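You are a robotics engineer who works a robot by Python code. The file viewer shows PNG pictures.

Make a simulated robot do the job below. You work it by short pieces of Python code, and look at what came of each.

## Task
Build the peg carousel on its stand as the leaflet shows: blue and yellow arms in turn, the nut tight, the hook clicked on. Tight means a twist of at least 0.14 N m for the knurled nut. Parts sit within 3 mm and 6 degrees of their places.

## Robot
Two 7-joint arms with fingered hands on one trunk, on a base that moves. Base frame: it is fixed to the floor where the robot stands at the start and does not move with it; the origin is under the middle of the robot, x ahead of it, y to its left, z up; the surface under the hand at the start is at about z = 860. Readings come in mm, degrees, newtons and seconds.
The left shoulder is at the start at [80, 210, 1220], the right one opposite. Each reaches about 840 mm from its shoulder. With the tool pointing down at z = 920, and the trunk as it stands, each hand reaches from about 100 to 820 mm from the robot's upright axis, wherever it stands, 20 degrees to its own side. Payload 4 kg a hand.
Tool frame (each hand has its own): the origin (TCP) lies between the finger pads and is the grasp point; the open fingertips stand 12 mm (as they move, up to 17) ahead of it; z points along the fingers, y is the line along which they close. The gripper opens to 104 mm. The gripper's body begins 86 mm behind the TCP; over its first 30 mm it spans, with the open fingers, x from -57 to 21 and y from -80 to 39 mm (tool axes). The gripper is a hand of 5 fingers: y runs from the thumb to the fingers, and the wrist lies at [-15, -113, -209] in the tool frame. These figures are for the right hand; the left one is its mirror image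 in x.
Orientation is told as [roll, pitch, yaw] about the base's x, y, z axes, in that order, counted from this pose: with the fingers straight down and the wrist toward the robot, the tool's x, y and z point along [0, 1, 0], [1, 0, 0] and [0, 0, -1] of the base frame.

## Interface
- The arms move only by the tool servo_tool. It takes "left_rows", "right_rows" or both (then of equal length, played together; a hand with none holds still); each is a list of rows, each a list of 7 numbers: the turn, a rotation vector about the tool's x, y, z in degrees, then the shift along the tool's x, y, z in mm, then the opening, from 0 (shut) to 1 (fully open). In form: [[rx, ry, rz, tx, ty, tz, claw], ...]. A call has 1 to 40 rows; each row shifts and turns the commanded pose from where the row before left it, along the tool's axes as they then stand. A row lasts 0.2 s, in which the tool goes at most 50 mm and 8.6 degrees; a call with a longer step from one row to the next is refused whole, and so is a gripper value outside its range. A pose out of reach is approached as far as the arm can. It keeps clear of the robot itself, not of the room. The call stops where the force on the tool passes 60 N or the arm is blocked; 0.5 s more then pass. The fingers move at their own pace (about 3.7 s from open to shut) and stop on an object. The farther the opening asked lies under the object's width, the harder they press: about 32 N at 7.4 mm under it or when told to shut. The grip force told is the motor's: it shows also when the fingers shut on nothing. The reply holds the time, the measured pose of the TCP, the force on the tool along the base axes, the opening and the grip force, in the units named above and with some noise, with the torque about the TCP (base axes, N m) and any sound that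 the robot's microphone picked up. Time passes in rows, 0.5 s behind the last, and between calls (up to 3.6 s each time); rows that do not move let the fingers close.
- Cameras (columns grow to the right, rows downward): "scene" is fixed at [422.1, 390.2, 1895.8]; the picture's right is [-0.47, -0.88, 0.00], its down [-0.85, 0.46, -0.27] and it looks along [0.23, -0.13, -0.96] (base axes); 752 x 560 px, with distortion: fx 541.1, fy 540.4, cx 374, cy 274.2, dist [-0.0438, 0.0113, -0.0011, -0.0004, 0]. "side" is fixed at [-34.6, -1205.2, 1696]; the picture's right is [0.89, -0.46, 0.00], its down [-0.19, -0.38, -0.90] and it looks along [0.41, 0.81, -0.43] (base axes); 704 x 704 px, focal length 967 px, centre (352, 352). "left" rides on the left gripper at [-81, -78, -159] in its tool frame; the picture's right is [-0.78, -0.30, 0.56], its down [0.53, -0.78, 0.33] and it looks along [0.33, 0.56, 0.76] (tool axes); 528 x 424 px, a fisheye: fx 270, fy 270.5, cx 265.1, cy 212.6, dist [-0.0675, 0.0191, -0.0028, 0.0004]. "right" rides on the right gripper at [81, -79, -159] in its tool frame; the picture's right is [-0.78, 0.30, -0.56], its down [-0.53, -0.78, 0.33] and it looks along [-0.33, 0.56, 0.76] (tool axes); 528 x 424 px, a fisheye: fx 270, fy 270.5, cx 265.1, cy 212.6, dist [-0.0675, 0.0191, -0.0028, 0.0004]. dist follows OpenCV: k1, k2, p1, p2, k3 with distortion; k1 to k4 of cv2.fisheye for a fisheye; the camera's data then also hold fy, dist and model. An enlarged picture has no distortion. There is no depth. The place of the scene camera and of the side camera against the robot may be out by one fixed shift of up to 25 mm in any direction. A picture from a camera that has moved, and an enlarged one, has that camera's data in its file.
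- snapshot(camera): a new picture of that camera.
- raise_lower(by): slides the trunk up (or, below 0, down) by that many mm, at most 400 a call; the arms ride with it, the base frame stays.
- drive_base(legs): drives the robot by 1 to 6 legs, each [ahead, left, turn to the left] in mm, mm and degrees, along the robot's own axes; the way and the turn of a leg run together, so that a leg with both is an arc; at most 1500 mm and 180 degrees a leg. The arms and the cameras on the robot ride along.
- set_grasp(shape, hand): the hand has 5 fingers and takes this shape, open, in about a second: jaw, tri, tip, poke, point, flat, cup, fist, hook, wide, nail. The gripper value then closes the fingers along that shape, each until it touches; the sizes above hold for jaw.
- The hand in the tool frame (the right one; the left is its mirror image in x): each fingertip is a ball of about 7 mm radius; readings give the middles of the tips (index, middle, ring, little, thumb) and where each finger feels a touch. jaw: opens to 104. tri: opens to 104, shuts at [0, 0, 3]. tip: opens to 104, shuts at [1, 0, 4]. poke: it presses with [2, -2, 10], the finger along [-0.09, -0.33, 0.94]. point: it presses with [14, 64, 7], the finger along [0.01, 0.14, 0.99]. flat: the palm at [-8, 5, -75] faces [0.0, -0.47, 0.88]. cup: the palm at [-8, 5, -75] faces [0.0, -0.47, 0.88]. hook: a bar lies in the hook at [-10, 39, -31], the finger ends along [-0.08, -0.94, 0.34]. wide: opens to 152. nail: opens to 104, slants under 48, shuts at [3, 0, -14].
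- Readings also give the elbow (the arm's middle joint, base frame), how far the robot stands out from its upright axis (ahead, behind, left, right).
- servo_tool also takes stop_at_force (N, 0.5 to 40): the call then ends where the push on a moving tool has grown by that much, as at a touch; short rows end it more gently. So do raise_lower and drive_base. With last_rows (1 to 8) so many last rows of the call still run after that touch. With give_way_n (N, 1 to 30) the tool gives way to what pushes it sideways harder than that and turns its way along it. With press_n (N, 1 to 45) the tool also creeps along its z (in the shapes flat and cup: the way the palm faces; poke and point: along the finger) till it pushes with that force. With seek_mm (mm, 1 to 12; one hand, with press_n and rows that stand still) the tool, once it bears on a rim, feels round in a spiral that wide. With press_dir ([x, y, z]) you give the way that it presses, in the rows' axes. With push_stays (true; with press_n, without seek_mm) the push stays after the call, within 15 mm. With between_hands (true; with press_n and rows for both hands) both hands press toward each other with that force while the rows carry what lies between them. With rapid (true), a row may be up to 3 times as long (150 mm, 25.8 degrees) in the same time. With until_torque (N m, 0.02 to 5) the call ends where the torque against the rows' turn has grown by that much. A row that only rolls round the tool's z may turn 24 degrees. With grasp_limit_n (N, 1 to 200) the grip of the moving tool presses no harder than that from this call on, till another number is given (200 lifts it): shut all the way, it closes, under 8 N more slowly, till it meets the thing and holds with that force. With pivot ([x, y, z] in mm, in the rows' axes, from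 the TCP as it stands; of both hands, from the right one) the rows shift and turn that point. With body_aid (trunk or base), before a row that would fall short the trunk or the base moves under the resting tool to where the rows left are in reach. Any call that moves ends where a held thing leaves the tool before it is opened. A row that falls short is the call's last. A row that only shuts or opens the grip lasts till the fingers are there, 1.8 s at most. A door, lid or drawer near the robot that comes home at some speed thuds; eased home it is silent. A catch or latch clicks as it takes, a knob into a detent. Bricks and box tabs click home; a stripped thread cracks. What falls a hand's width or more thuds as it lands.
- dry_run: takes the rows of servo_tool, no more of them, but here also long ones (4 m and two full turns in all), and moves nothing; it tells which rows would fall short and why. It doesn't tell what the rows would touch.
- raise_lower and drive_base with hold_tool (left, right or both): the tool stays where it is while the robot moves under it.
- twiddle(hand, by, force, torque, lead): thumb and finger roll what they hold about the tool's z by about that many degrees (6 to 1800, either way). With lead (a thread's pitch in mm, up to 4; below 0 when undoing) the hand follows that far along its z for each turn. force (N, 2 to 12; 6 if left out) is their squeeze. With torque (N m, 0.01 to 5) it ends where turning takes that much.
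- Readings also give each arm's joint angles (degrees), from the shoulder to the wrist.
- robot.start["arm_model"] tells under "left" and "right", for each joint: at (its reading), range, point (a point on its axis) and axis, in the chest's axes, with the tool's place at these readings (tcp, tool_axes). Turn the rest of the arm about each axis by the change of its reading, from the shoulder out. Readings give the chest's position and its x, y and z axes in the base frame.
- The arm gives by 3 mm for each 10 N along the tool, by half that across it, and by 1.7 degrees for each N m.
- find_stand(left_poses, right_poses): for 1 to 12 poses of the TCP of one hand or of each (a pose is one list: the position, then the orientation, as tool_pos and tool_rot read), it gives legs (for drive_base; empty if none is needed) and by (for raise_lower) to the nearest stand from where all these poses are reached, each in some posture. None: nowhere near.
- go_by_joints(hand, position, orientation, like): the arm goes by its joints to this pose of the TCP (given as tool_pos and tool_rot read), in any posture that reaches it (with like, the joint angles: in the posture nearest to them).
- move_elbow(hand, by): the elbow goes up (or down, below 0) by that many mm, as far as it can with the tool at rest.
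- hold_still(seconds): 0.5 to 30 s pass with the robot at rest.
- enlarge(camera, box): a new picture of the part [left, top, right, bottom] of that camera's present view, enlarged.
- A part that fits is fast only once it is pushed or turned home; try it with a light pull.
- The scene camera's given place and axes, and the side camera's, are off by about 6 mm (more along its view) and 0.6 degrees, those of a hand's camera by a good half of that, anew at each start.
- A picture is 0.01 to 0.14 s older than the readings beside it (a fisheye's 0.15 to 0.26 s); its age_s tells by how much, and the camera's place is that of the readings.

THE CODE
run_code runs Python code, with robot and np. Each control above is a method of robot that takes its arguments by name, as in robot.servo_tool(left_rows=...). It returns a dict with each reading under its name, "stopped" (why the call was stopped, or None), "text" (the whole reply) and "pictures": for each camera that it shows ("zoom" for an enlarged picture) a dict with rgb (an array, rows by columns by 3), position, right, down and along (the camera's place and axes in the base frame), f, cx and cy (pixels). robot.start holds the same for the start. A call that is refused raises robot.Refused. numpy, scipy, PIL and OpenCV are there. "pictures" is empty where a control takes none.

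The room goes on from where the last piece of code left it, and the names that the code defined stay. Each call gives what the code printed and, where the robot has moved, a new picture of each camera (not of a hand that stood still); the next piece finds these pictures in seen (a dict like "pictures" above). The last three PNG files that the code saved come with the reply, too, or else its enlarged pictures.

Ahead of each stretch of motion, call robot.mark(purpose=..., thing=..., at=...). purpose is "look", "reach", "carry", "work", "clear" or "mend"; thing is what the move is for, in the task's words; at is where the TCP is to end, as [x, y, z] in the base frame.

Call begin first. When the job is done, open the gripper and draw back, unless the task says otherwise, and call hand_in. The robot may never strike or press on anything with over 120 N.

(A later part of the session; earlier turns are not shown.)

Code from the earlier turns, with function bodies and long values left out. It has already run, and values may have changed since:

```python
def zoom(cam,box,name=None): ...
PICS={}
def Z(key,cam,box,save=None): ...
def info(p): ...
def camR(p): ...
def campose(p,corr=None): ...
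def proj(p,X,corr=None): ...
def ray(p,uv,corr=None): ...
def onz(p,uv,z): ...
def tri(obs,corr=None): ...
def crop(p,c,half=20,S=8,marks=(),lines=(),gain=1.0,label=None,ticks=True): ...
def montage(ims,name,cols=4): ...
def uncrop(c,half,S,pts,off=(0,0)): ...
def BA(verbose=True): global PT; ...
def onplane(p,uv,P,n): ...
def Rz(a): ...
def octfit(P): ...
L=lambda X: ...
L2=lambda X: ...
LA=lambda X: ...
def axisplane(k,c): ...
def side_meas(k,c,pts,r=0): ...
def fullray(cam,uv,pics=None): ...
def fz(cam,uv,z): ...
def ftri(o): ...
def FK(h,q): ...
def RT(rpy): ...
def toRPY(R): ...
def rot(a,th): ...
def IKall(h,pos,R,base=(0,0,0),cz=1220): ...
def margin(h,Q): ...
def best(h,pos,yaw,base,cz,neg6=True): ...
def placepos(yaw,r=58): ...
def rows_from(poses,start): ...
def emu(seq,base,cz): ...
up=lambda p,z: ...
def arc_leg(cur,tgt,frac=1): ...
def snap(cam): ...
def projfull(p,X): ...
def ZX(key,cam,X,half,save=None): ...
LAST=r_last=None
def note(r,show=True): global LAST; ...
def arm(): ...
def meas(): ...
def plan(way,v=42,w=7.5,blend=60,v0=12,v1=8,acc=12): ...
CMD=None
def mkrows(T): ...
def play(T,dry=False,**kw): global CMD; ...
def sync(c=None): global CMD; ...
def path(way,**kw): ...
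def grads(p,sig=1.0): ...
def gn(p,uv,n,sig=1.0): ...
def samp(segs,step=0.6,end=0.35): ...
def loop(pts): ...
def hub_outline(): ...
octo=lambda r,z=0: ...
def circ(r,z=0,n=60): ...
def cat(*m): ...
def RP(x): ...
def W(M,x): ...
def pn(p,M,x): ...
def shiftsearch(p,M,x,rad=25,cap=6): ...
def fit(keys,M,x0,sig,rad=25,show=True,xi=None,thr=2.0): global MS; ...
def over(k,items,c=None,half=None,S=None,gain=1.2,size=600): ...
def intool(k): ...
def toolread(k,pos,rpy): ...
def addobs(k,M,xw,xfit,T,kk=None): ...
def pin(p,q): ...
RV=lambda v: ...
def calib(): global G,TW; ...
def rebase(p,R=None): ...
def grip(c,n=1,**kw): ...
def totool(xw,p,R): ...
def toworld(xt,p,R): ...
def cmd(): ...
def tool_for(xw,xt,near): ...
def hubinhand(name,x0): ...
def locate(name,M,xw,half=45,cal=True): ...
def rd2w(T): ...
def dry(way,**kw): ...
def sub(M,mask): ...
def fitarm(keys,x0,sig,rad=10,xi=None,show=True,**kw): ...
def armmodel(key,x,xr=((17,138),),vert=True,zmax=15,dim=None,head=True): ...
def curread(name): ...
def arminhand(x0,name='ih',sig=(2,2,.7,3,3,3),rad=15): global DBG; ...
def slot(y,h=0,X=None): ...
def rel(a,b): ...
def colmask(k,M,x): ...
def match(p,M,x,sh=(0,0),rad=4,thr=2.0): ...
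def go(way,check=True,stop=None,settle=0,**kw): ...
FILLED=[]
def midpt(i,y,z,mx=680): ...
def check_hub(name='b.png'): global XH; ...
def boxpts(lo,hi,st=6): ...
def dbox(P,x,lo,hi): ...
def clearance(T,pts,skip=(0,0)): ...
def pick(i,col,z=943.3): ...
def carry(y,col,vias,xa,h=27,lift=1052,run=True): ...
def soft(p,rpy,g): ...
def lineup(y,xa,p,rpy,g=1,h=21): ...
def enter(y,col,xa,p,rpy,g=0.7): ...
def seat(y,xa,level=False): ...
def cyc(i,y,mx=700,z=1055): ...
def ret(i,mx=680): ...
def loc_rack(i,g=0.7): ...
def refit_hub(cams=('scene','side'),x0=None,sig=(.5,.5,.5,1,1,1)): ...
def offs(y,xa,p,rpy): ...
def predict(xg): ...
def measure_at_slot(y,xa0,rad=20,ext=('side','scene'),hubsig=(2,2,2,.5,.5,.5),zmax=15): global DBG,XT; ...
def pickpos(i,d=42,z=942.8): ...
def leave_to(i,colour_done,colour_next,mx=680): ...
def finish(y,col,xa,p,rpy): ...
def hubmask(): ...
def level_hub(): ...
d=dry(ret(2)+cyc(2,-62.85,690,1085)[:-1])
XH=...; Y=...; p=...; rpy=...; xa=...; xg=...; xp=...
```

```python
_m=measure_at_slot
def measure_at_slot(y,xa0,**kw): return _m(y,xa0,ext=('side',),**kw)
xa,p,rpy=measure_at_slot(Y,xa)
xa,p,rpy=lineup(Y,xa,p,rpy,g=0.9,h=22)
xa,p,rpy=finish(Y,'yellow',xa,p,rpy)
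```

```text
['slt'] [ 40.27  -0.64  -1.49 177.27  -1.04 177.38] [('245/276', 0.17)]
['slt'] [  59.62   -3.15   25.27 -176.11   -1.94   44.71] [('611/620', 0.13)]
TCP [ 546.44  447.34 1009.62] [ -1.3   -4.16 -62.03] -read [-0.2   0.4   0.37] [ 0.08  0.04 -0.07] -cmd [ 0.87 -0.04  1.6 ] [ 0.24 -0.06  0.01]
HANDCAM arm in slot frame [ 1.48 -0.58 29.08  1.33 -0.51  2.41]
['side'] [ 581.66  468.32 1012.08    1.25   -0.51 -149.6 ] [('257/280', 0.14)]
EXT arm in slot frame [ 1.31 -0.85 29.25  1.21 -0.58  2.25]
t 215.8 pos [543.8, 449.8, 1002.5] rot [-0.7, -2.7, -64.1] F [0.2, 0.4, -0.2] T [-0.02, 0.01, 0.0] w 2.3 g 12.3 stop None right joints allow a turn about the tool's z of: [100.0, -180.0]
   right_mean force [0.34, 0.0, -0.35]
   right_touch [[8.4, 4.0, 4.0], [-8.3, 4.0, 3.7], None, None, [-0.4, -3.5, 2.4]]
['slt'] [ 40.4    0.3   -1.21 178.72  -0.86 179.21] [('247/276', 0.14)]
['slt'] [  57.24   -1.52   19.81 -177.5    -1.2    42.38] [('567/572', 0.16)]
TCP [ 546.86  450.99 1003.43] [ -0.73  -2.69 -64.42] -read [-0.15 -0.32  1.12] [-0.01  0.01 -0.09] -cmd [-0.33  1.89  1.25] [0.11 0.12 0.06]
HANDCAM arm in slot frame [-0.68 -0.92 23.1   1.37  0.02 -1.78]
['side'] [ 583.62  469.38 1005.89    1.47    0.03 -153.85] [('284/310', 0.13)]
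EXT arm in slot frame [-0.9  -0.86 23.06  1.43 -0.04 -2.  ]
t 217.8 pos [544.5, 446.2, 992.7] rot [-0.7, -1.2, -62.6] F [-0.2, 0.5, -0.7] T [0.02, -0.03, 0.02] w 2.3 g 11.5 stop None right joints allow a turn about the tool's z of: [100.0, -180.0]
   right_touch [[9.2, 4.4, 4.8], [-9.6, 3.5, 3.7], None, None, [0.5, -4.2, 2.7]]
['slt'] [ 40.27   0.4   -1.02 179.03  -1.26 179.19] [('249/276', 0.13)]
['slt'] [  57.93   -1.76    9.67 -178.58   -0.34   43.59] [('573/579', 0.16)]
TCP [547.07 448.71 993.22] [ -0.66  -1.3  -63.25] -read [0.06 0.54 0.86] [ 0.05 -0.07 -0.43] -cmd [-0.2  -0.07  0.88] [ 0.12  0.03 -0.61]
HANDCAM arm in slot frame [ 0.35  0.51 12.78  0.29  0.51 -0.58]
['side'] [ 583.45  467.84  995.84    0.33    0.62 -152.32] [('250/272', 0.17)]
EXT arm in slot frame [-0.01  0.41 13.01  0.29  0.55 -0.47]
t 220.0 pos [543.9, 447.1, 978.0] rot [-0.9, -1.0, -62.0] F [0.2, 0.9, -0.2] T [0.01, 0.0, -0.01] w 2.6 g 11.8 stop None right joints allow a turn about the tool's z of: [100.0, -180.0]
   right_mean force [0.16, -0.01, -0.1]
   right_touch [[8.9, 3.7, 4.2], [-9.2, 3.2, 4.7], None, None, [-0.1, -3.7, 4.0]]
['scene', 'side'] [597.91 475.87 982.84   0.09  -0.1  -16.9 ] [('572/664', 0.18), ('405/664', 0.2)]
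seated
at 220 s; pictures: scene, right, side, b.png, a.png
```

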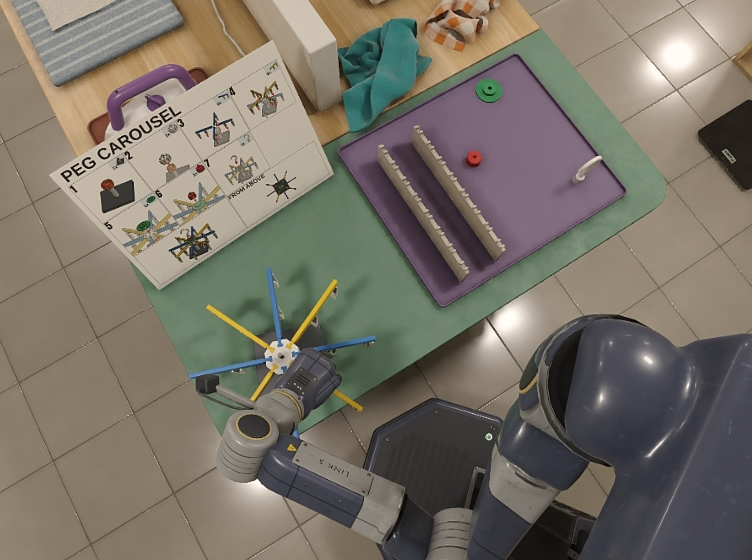

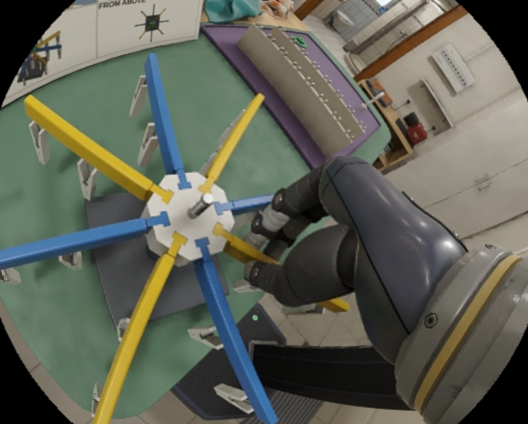

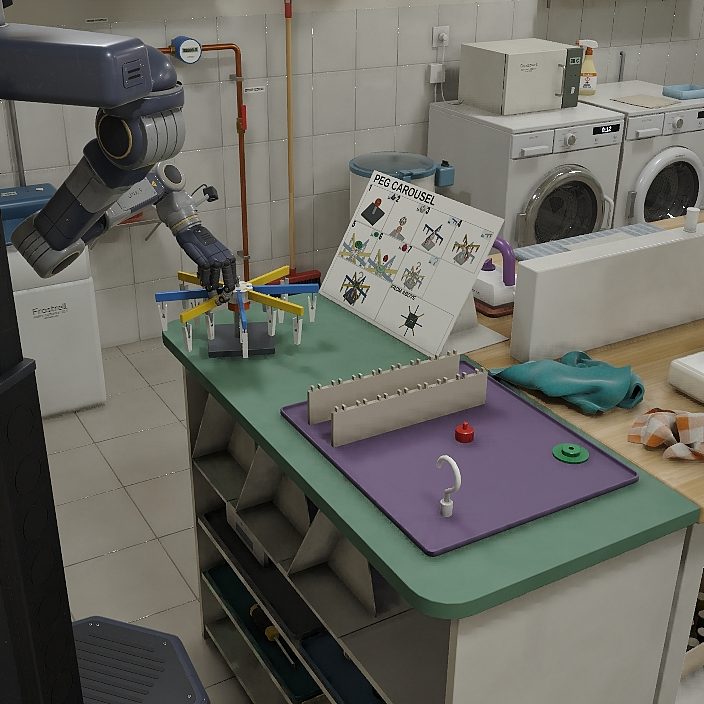

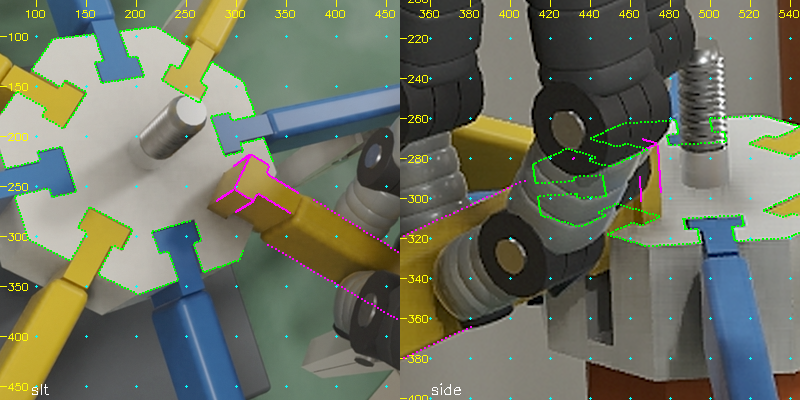

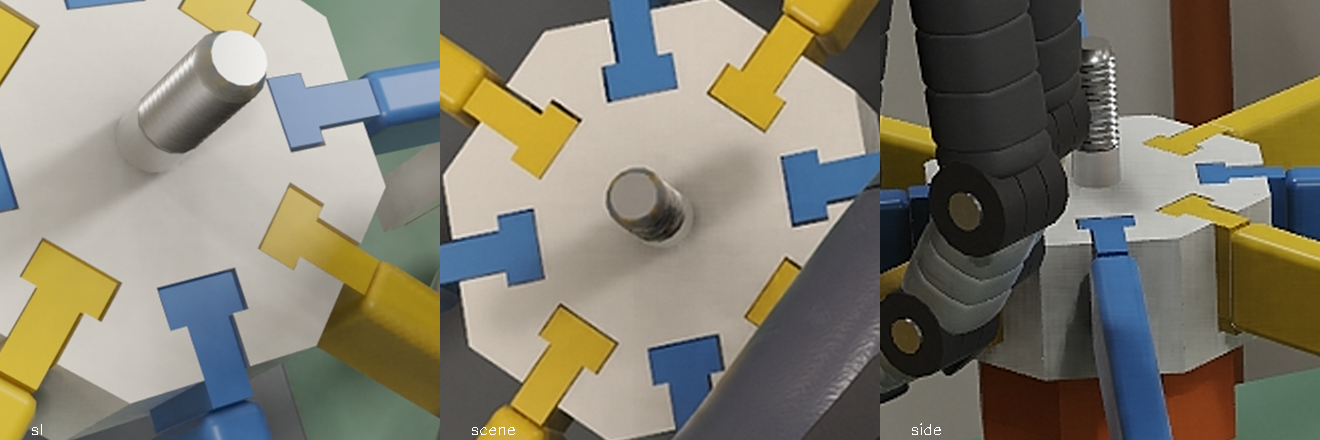

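```python
FILLED.append(Y)
DISC=cat(circ(4.45,0,40),circ(29,-8.1,150))
XD=fit(['sc_hub','si_hub'],DISC,np.r_[PT['dischole'],0,0,0],[1,1,1,.05,.05,.01],rad=3)
dy=-33;dc=XD[:3]-Rz(dy)[:,0]*0.9
robot.mark(purpose='clear',thing='yellow arm',at=[float(v) for v in up(CMD,1034)])
grip(0.14)
robot.mark(purpose='reach',thing='green disc',at=[float(v) for v in up(dc,879)])
off=0.7*(np.array([0.3,1.0,0])-(CMD[:3]-np.array(LAST['right_tool_pos'])))
go([(up(CMD,1036),CMD[3:6],0.14),((720,230,1036),-40,0.3),(up(dc,1008)-off,dy,0.37)],v=45,w=8,blend=[22,150],v0=8,v1=5,acc=10);arm();CMD[:3]+=off
XH=check_hub()
note(robot.raise_lower(by=-110));CMD[2]-=110;arm()
def loc_obj(M,xw,half=55,g=0.8,sig=(2,2,2,.1,.1,.01),rad=25):
    ZX('ob','right',xw[:3],half);k=intool('ob');Tr=curread('ob');x=fit(k,M,totool(xw,*Tr),sig,rad=rad)
    p,rpy=tool_for(xw,x,CMD[5]);print('TCP',p,rpy,'-read',p-Tr[0],'-cmd',p-CMD[:3])
    montage([over(k,[(M,x)],c=(264,264),half=264)],'a.png')
    if np.linalg.norm(p-Tr[0])>5: raise RuntimeError('bad fit')
    soft(p,rpy,g)
loc_obj(DISC,XD)
```

```text
['sc_hub', 'si_hub'] [ 922.34 -164.95  875.56    0.03   -0.01   -0.  ] [('190/190', 0.1), ('190/190', 0.11)]
t 221.5 pos [543.8, 447.1, 978.1] rot [-1.0, -1.0, -62.0] F [-0.2, -0.2, 0.4] T [0.01, 0.02, 0.0] w 12.3 g 0.1 stop None right joints allow a turn about the tool's z of: [100.0, -180.0]
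   right_mean force [0.29, 0.06, 0.17]
t 227.0 pos [923.7, -163.5, 1005.9] rot [-0.2, 0.3, -32.6] F [-0.7, 0.4, -0.5] T [0.0, 0.01, 0.01] w 36.9 g 0.0 stop None right joints allow a turn about the tool's z of: [40.0, -20.0]
q [69.2, 68.3, 56.7, 22.4, -42.8, -45.5, -14.9] elbow [613.7, 100.8, 1248.4] chest [154.2, 291.8, 1368.4] tips [[9.4, 26.2, 4.6], [-9.3, 25.6, 4.1], [-24.9, -6.9, -54.8], [-36.0, -8.5, -60.9], [-0.2, -26.5, 2.9]]
['hs', 'hi'] [597.88 475.9  982.97   0.14  -0.09 -17.01] [('653/664', 0.2), ('595/664', 0.19)]
-18 [-0.08  0.22 -0.09 -0.21 -2.75 -0.48]
162 [-0.   -0.07  0.02  0.31  1.5   0.14]
-108 [-0.06  0.16  0.1  -1.86  1.53  0.34]
72 [ 0.01 -0.13 -0.27  9.08  2.1   0.04]
207 [-0.11 -0.09  0.05  0.29  1.78  0.  ]
27 [-0.08 -0.04  0.   -0.74  1.78  0.15]
117 [-0.02  0.22 -0.01  0.48  1.76  0.06]
-63 [-0.11 -0.1   0.05 -0.33  1.55  0.09]
t 228.9 pos [923.0, -165.0, 895.7] rot [-0.1, 0.3, -32.6] F [0.3, -0.8, 0.2] T [0.0, 0.0, -0.05] w 36.9 g 0.1 stop None
q [69.0, 68.5, 58.4, 22.7, -44.1, -45.4, -15.4] elbow [614.4, 100.7, 1141.2] chest [154.6, 291.7, 1260.2] tips [[9.4, 26.2, 4.6], [-9.3, 25.6, 4.1], [-24.9, -6.9, -54.8], [-36.0, -8.5, -60.9], [-0.2, -26.5, 2.9]]
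['obt'] [ -2.14  -0.97  19.93 179.98   0.31  57.13] [('165/190', 0.13)]
TCP [ 924.42 -163.7   895.48] [ -0.12   0.28 -32.87] -read [ 0.27  0.48 -0.1 ] -cmd [ 2.83  0.76 -2.52]
at 229 s; pictures: scene, right, left, side, b.png, a.png
```

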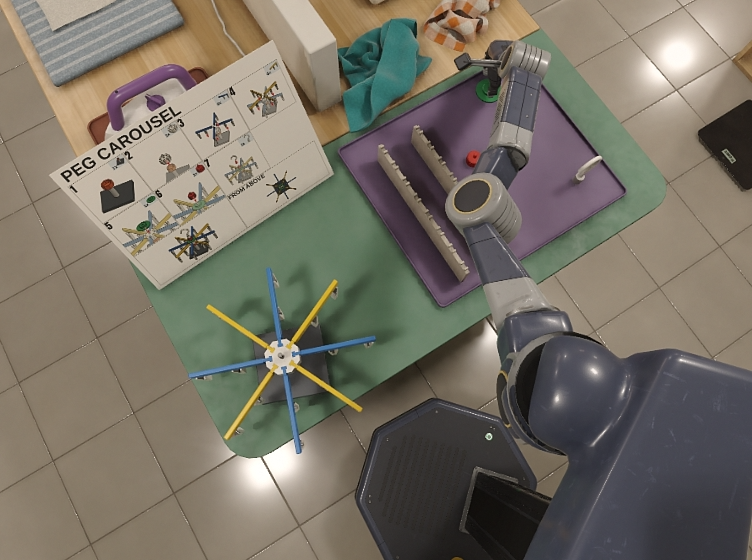

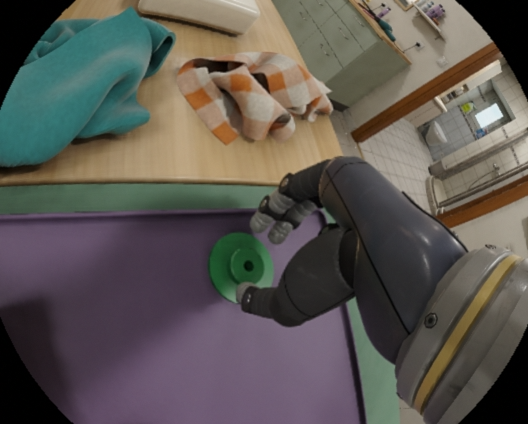

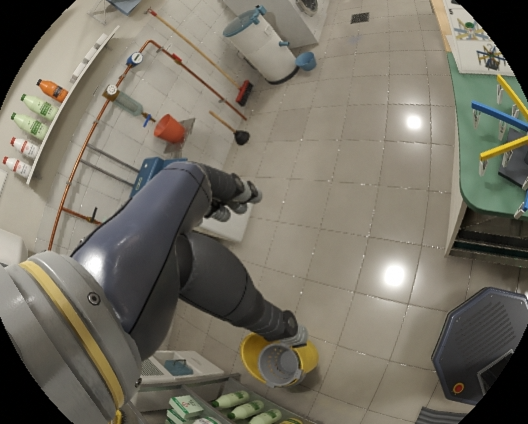

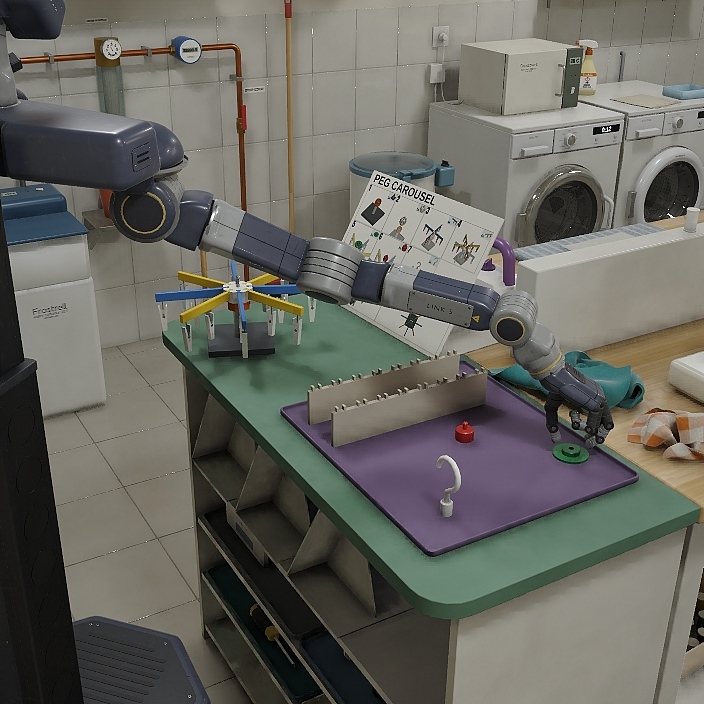

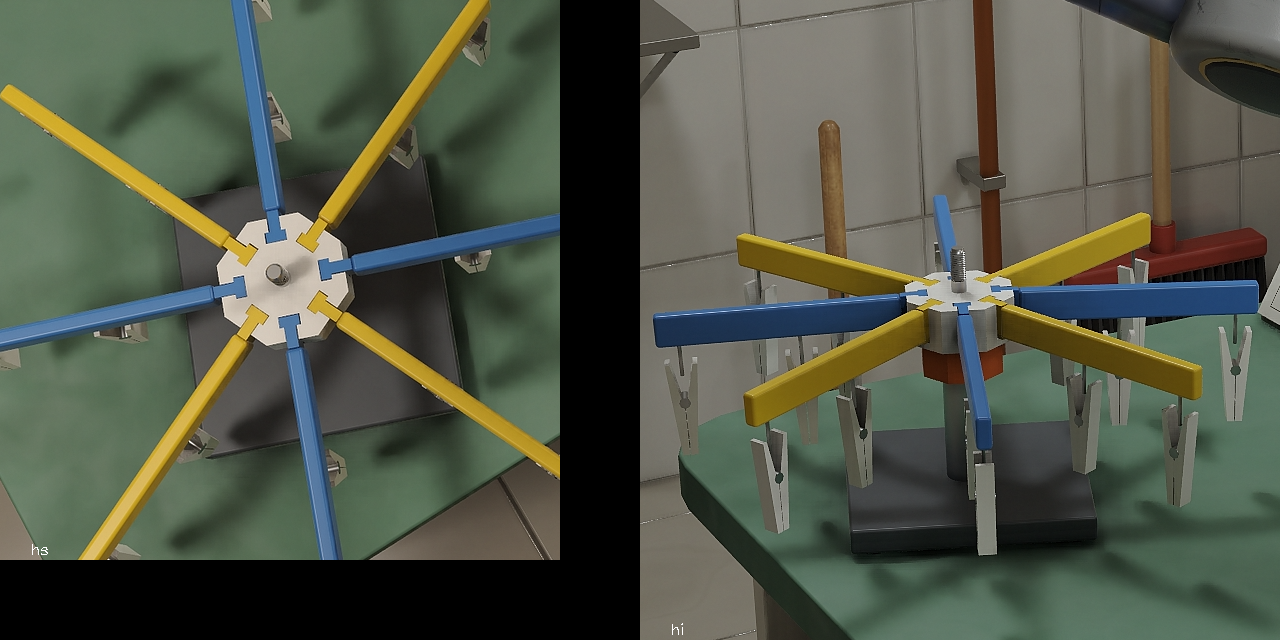

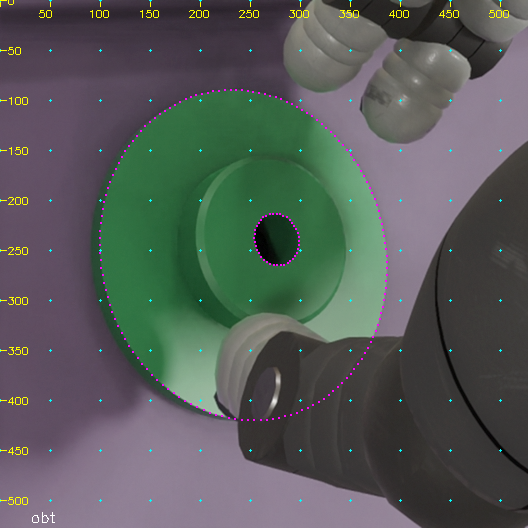

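```python
def play(T,dry=False,**kw):
    global CMD
    rows=mkrows(T);off=CMD[:3]-np.array(LAST['right_tool_pos'])
    r=note(robot.servo_tool(right_rows=rows,**kw));CMD=np.array(T[-1]).copy()
    if r['stopped'] or 'press_n' in kw:
        if r['stopped'] and 'on the row' not in r['stopped']: sync(CMD[6]);CMD[:3]+=off
        else: CMD[2]=r['right_tool_pos'][2]+off[2]
    return r
go([(up(dc,886),dy,0.37),(up(dc,876.5),dy,0.37)],v=2.5,v0=3,v1=1,acc=.3,blend=3,stop=1.5)
grip(0,1,grasp_limit_n=6);arm()
if LAST['right_finger_force']<4: grip(0,3);arm()
def inhand(M,x0,half=55,sig=(2,2,2,3,3,.01),rad=15,name='ih'):
    ZX(name,'right',toworld(x0,*cmd())[:3],half);k=intool(name);x=fit(k,M,x0,sig,rad=rad)
    global DBG;DBG=over(k,[(M,x)],c=(264,264),half=264);return x
xd=inhand(DISC,totool(XD,*cmd()))
ZX('s','side',XD[:3],58)
montage([DBG,crop('s',(352,340),130,2,gain=1.3)],'a.png')
```

```text
t 231.3 pos [921.2, -164.8, 881.2] rot [-0.2, 0.3, -32.6] F [1.4, 0.8, 1.0] T [0.01, -0.02, 0.02] w 37.0 g 0.1 stop stopped in row 10 (right hand): the force on the tool changed by as much as was asked; the commanded pose now lies on the row's line, as far along as the tool got right joints allow a turn about the tool's z of: [40.0, -20.0] stopped in row 10 (right hand): the force on the tool changed by as much as was asked; the commanded pose now lies on the row's line, as far along as the tool got
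   right_touch [None, [-13.1, 25.8, 11.9], None, None, None]
t 233.0 pos [921.1, -165.0, 881.3] rot [-0.2, 0.3, -32.6] F [0.4, 0.9, 0.7] T [0.0, 0.0, 0.01] w 23.4 g 3.3 stop None right joints allow a turn about the tool's z of: [40.0, -20.0]
   right_mean force [0.01, -0.02, 0.75]
   right_touch [None, [-6.3, 10.0, 5.1], None, None, [1.8, -16.7, 4.9]]
q [69.9, 67.4, 58.1, 20.9, -43.9, -43.4, -15.1] elbow [611.7, 96.0, 1133.1] chest [154.6, 291.8, 1260.2] tips [[7.6, 17.2, 3.4], [-9.3, 14.9, 4.1], [-25.1, -8.4, -59.5], [-36.4, -7.4, -65.7], [-0.1, -21.9, 3.1]]
t 233.8 pos [921.2, -165.0, 881.2] rot [-0.2, 0.3, -32.6] F [0.4, -0.5, 0.7] T [0.0, 0.03, 0.01] w 24.1 g 3.6 stop None right joints allow a turn about the tool's z of: [40.0, -20.0]
   right_mean force [0.11, 0.17, 0.84]
   right_touch [None, [-6.2, 10.1, 4.5], None, None, [0.8, -17.0, 5.1]]
q [69.9, 67.4, 58.1, 20.9, -43.9, -43.4, -15.1] elbow [611.7, 96.0, 1133.1] chest [154.6, 291.7, 1260.2] tips [[7.6, 17.2, 3.4], [-9.3, 14.9, 4.1], [-25.0, -5.8, -61.6], [-36.3, -6.8, -66.4], [-0.1, -21.9, 3.1]]
['iht'] [   0.37   -2.25    4.56 -180.01    0.5    57.  ] [('130/190', 0.18)]
at 234 s; pictures: scene, right, side, a.png
```

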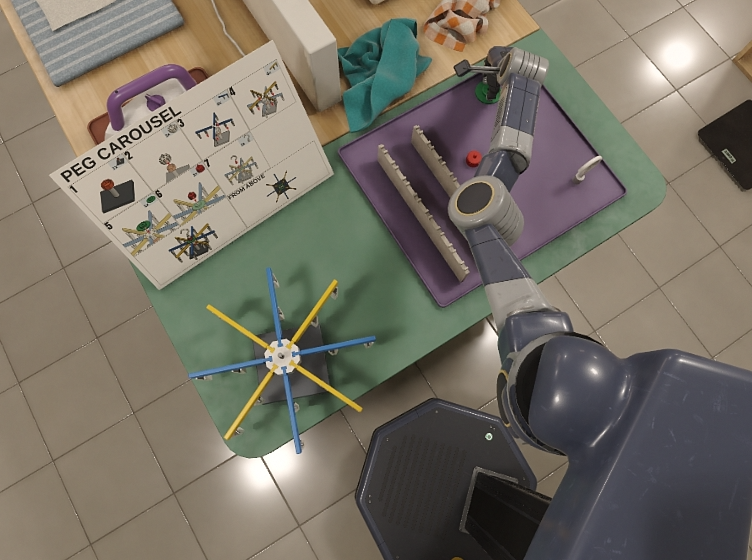

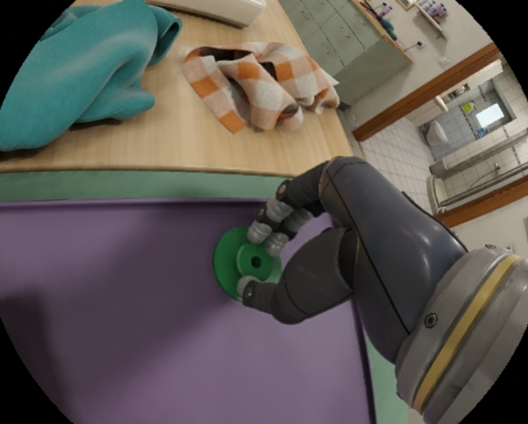

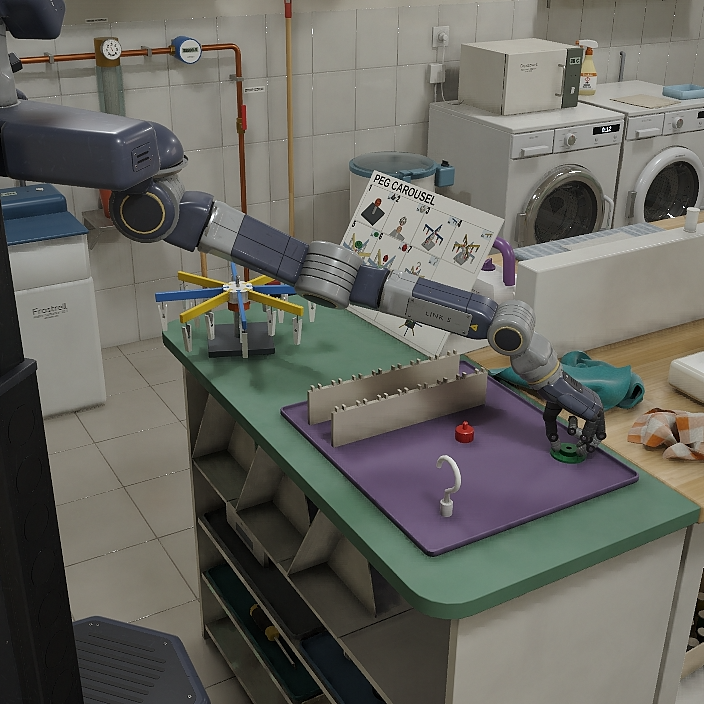

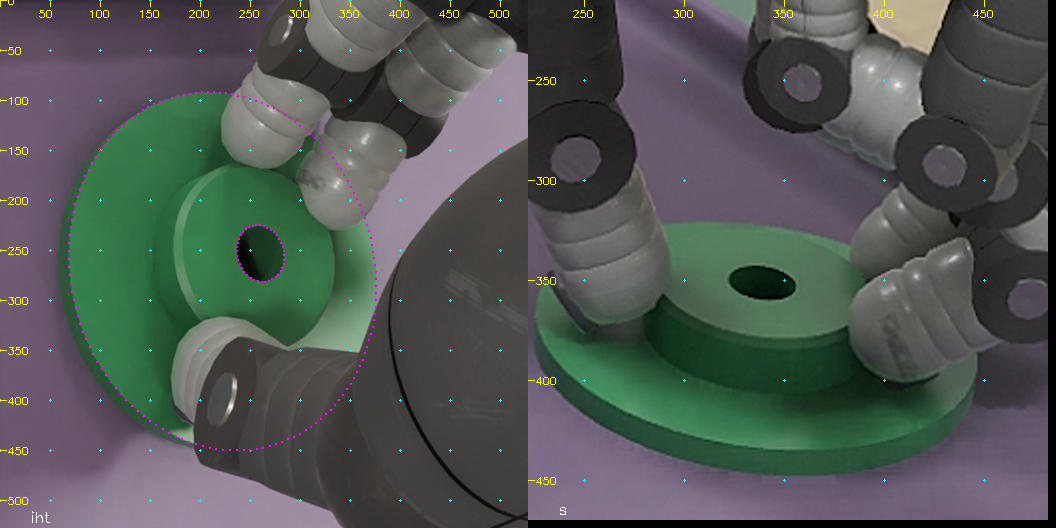

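```python
grip(0,5,press_n=4,grasp_limit_n=7);arm()
xd=inhand(DISC,xd)
ZX('s','side',XD[:3],58)
montage([DBG,crop('s',(352,340),130,2,gain=1.3)],'a.png')
```

```text
t 235.2 pos [920.8, -164.5, 880.7] rot [-0.2, 0.2, -32.6] F [-0.4, 0.4, 4.4] T [0.04, 0.02, -0.03] w 23.3 g 6.9 stop None right joints allow a turn about the tool's z of: [30.0, -20.0]
   right_mean force [-0.08, 0.09, 2.91]
   right_touch [[7.8, 11.7, 5.2], [-6.5, 10.2, 5.3], None, None, [2.0, -18.7, 7.2]]
q [70.1, 67.4, 57.9, 20.4, -44.0, -43.1, -14.7] elbow [611.7, 96.0, 1133.1] chest [152.0, 292.4, 1260.6] tips [[8.3, 16.4, 2.2], [-8.4, 13.5, 3.3], [-25.7, -5.6, -63.9], [-37.3, -5.9, -69.5], [-0.1, -21.9, 3.1]]
['iht'] [   0.35   -2.28    4.38 -179.95    0.51   57.  ] [('126/190', 0.17)]
at 235 s; pictures: scene, side, a.png
```

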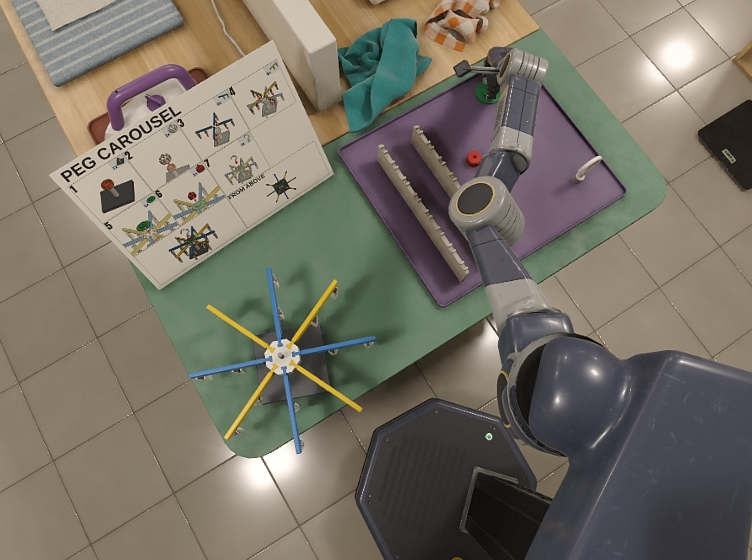

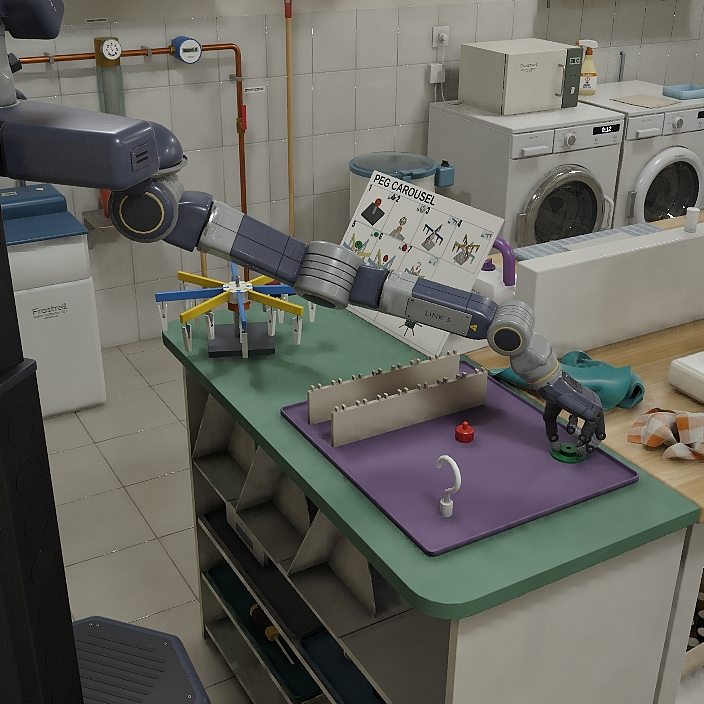

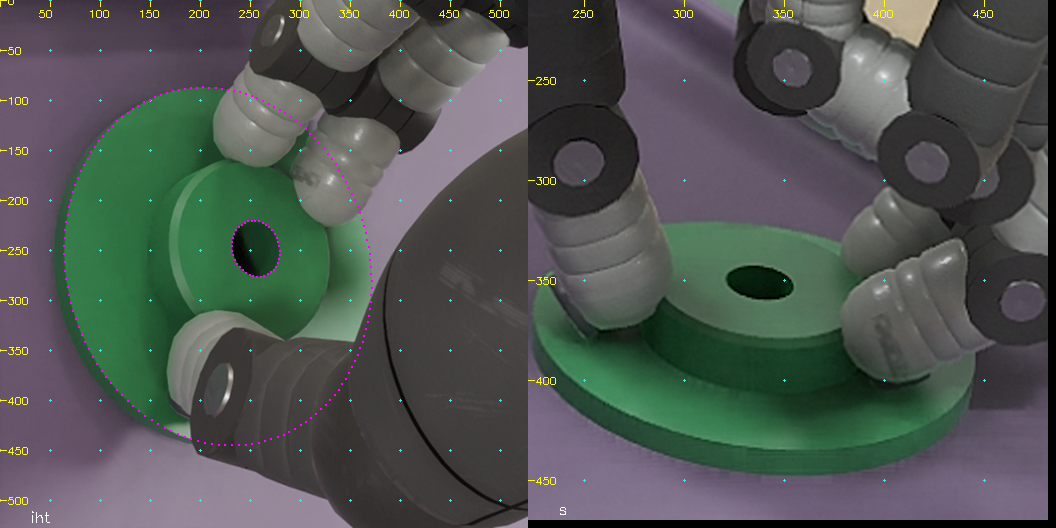

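```python
robot.mark(purpose='carry',thing='green disc',at=[598,476,1000])
go([(CMD[:3]+[0,0,8],CMD[3:6],0)],v=4,v0=2,v1=4,acc=2,check=False);arm()
xd=inhand(DISC,xd)
if not LAST['stopped']:
    go([(CMD[:3]+[0,0,10],CMD[3:6],0)],v=1.5,v0=1.5,v1=1.5,check=False);arm()
    xd=inhand(DISC,xd)
ZX('s','side',toworld(xd,*cmd())[:3],58)
montage([DBG,crop('s',(352,340),130,2,gain=1.3)],'a.png')
```

```text
t 236.3 pos [921.4, -163.7, 884.8] rot [-0.2, 0.3, -32.6] F [-0.2, -0.5, 1.9] T [-0.01, 0.05, -0.03] w 19.5 g 5.0 stop None right joints allow a turn about the tool's z of: [40.0, -20.0]
   right_touch [None, [-4.4, 6.2, 10.3], None, None, [0.7, -14.5, 8.1]]
q [69.3, 67.4, 58.1, 22.3, -43.4, -44.3, -15.6] elbow [609.6, 101.0, 1135.4] chest [154.0, 292.9, 1260.1] tips [[8.9, 13.9, 3.0], [-9.0, 8.9, 2.6], [-25.3, -5.1, -64.6], [-37.3, -5.9, -69.5], [-0.3, -14.8, 2.0]]
['iht'] [   0.66   -0.54    0.07 -179.82   -0.19   57.  ] [('27/190', 0.56)]
t 237.3 pos [922.3, -163.2, 889.2] rot [-0.1, 0.3, -32.6] F [-0.9, 0.4, 0.0] T [-0.02, 0.0, -0.01] w 3.7 g 0.1 stop stopped in row 4 (right hand): the held thing left the tool; the commanded pose is now the measured one right joints allow a turn about the tool's z of: [40.0, -20.0] stopped in row 4 (right hand): the held thing left the tool; the commanded pose is now the measured one
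q [69.2, 67.8, 58.0, 22.6, -43.4, -44.9, -15.6] elbow [611.6, 100.0, 1135.4] chest [154.3, 292.8, 1260.1] tips [[8.4, 10.6, 4.7], [-9.6, 4.5, 4.5], [-25.1, -7.0, -56.5], [-35.7, -7.0, -63.0], [-0.7, -12.5, 3.7]]
['iht'] [  -0.94   -0.67    0.66 -177.88   -1.01   57.  ] [('24/190', 0.55)]
at 237 s; pictures: scene, right, side, a.png
```

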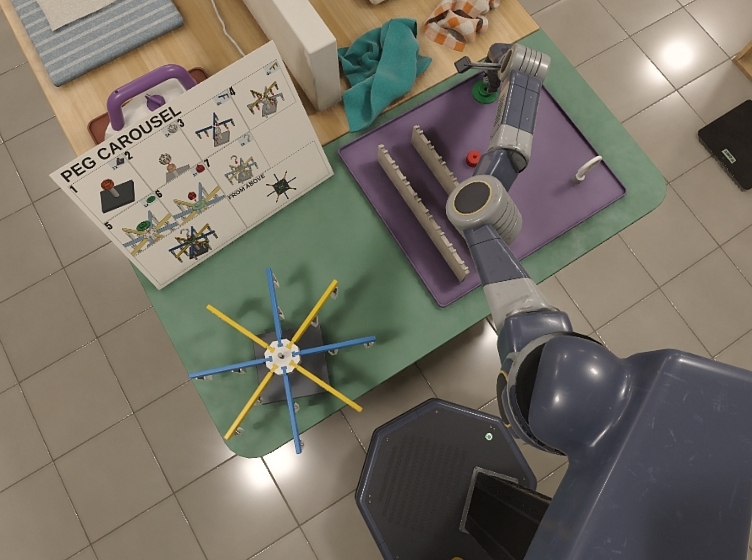

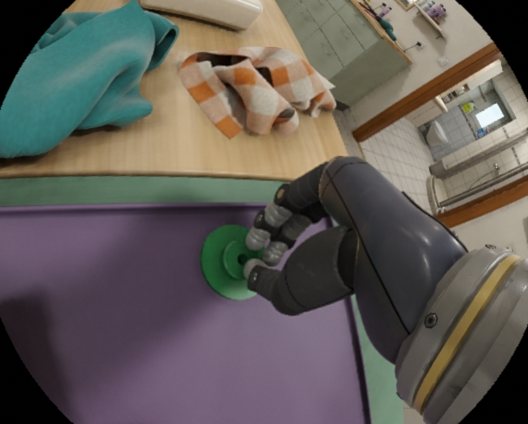

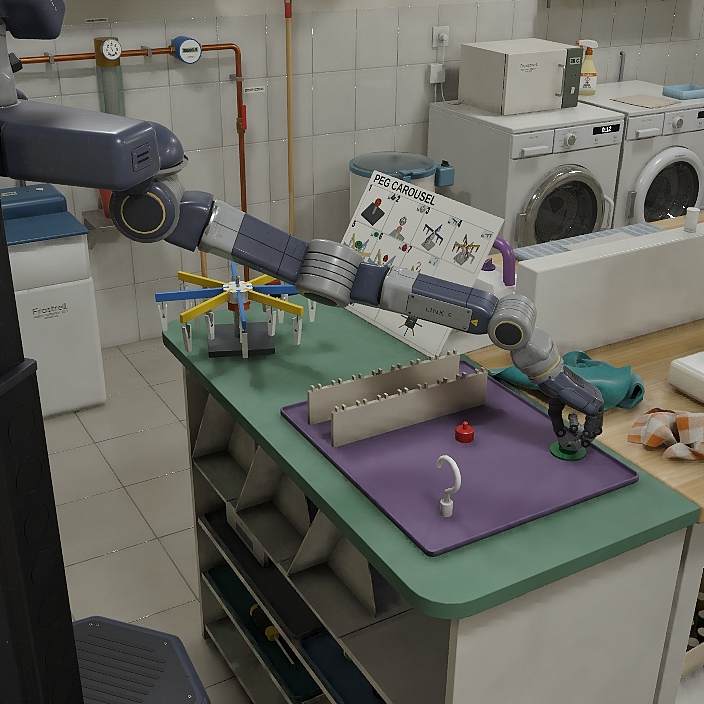

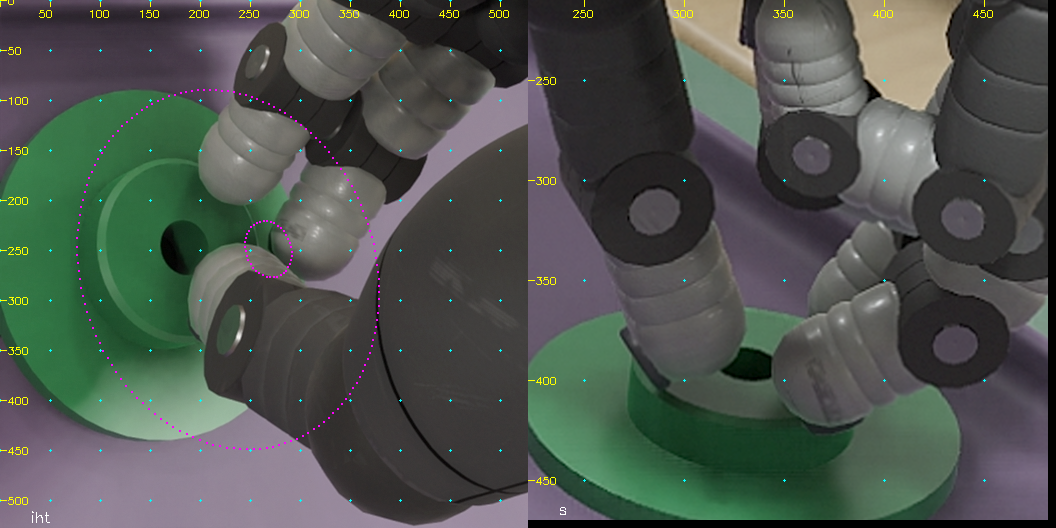

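```python
robot.mark(purpose='mend',thing='green disc',at=[float(v) for v in up(dc,875)])
go([(CMD[:3]+[0,0,8],dy,0.1)],v=8,v0=8,v1=8,check=False)
note(robot.set_grasp(shape='nail',hand='right'));arm();CMD[6]=1
ZX('sd','scene',XD[:3],58);ZX('s','side',XD[:3]+[0,0,15],58)
XD=fit(['sd','s'],DISC,XD,[10,10,.05,.05,.05,.01],rad=30)
grip(0.40);arm()
ZX('s','side',XD[:3]+[0,0,15],58)
ZX('ob','right',CMD[:3],65)
montage([PICS['ob']['rgb'],over('s',[(DISC,XD)],c=(360,320),half=170,S=2,gain=1.3)],'a.png')
```

```text
t 238.2 pos [921.9, -162.7, 896.1] rot [-0.3, -0.3, -33.1] F [-0.8, 0.0, -0.3] T [-0.02, -0.01, -0.01] w 8.5 g 0.0 stop None right joints allow a turn about the tool's z of: [40.0, -20.0]
t 239.1 pos [921.7, -163.2, 896.1] rot [-0.3, -0.3, -33.1] F [0.5, 0.1, -0.5] T [0.01, 0.04, -0.02] w 99.6 g 0.1 stop None
q [67.9, 67.6, 58.2, 25.3, -42.8, -45.9, -16.1] elbow [615.3, 108.1, 1136.7] chest [154.4, 292.8, 1260.1] tips [[0.7, 58.3, 2.2], [-8.4, -4.7, -45.8], [-25.1, -7.2, -54.4], [-36.3, -7.1, -62.6], [-0.4, -58.4, 1.5]]
['sd', 's'] [ 923.9  -156.11  875.56    0.05   -0.02    0.  ] [('143/190', 0.12), ('190/190', 0.08)]
t 240.7 pos [921.7, -163.2, 896.1] rot [-0.3, -0.3, -33.1] F [-0.5, -0.9, 0.7] T [-0.01, -0.02, -0.01] w 42.6 g 0.0 stop None right joints allow a turn about the tool's z of: [40.0, -20.0]
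   right_mean force [0.04, -0.02, 0.06]
q [67.9, 67.6, 58.2, 25.3, -42.8, -45.9, -16.1] elbow [615.3, 108.1, 1136.7] chest [154.4, 292.8, 1260.1] tips [[1.3, 28.5, -14.2], [-9.4, -3.9, -47.1], [-25.1, -7.2, -54.4], [-36.0, -7.9, -61.5], [0.9, -29.3, -15.0]]
at 241 s; pictures: scene, right, side, a.png
```

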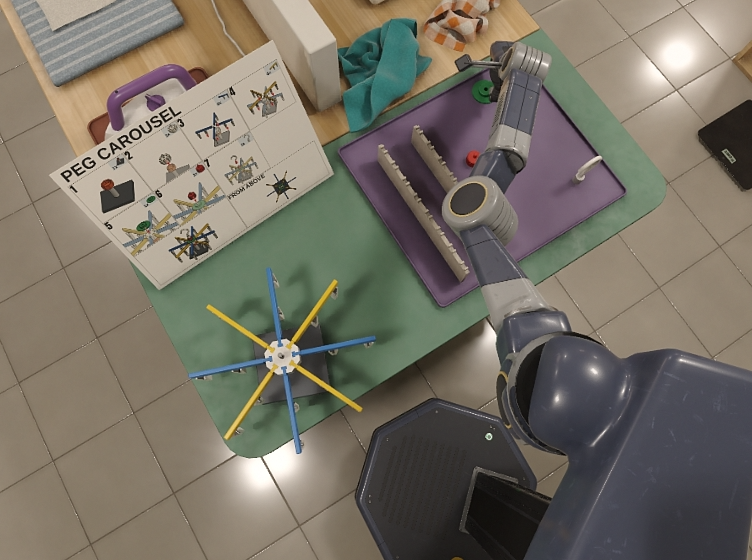

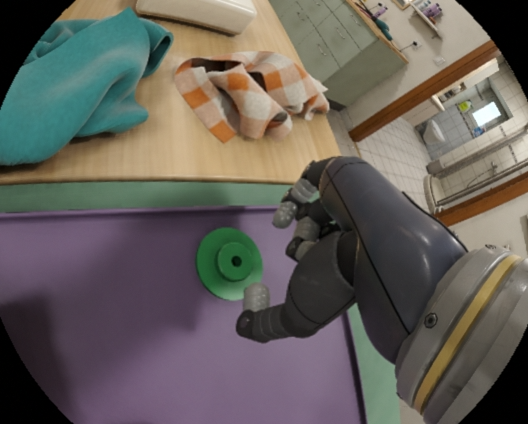

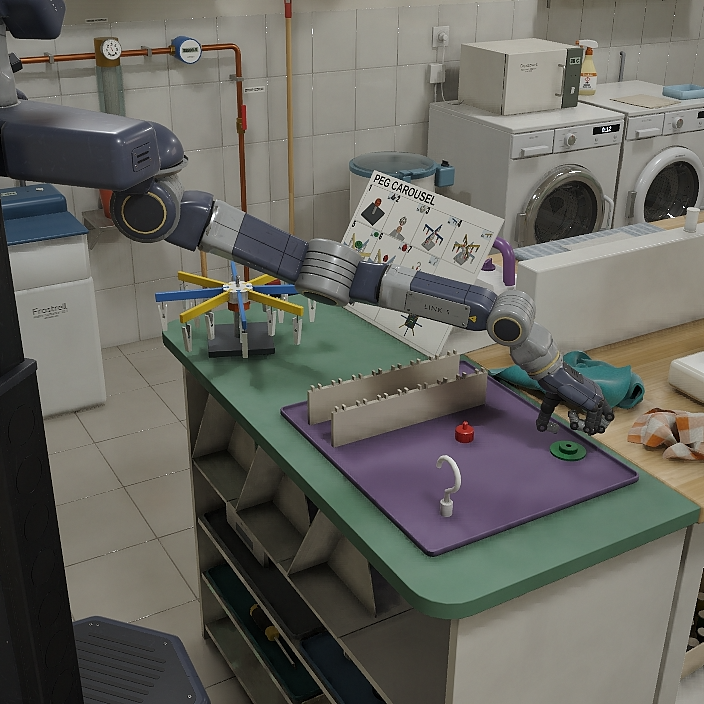

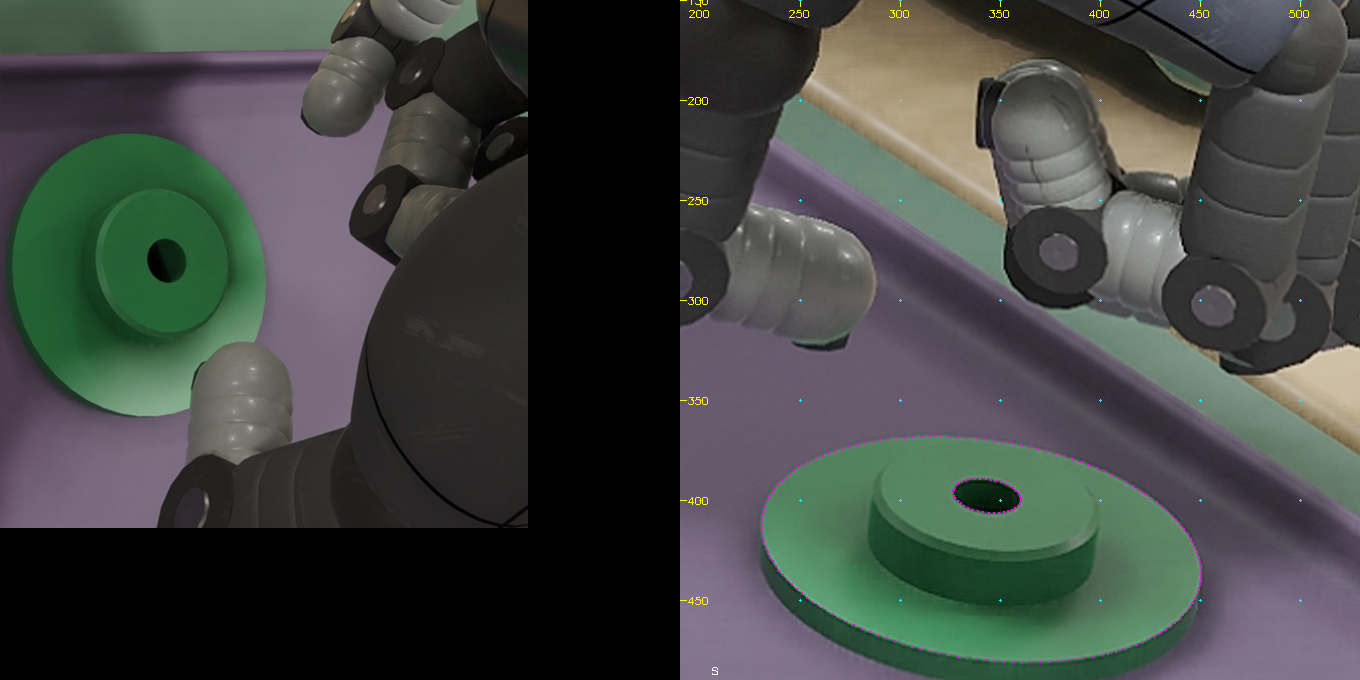

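```python
loc_obj(DISC,XD)
dc=XD[:3]-RT([0,0,dy])@[1.4,-0.4,0]
go([(up(dc,880),dy,0.37),(up(dc,865),dy,0.37)],v=8,v0=5,v1=2,acc=3,blend=8,settle=2);arm()
loc_obj(DISC,XD,g=1)
ZX('s','side',XD[:3]+[0,0,5],58)
montage([crop('ob',(264,264),264,1),crop('s',(352,340),150,2,gain=1.3)],'a.png')
```

```text
['obt'] [   8.05   -2.19   20.99 -179.67   -0.06   56.65] [('172/190', 0.12)]
TCP [ 921.28 -163.95  896.59] [ -0.19  -0.22 -33.35] -read [-0.95 -0.23 -0.07] -cmd [-1.21  0.01 -4.8 ]
t 242.3 pos [922.3, -157.4, 864.7] rot [0.1, 0.1, -32.7] F [0.3, 0.2, 0.7] T [0.02, 0.0, -0.01] w 40.9 g 0.0 stop None right joints allow a turn about the tool's z of: [30.0, -20.0]
   right_mean force [0.08, -0.03, 0.11]
q [70.2, 66.3, 57.0, 18.8, -43.6, -40.9, -13.3] elbow [606.1, 101.7, 1129.4] chest [154.4, 292.7, 1260.1] tips [[2.9, 27.2, -14.5], [-9.4, -3.9, -47.1], [-24.5, -6.1, -56.2], [-36.6, -8.0, -61.8], [1.4, -28.0, -14.8]]
['obt'] [  0.98  -0.45 -11.38 179.91   0.07  57.07] [('139/190', 0.18)]
TCP [ 923.74 -157.15  864.18] [  0.09   0.12 -32.93] -read [-0.05  0.32 -0.54] -cmd [ 0.26  0.35 -0.82]
at 242 s; pictures: scene, right, side, a.png
```

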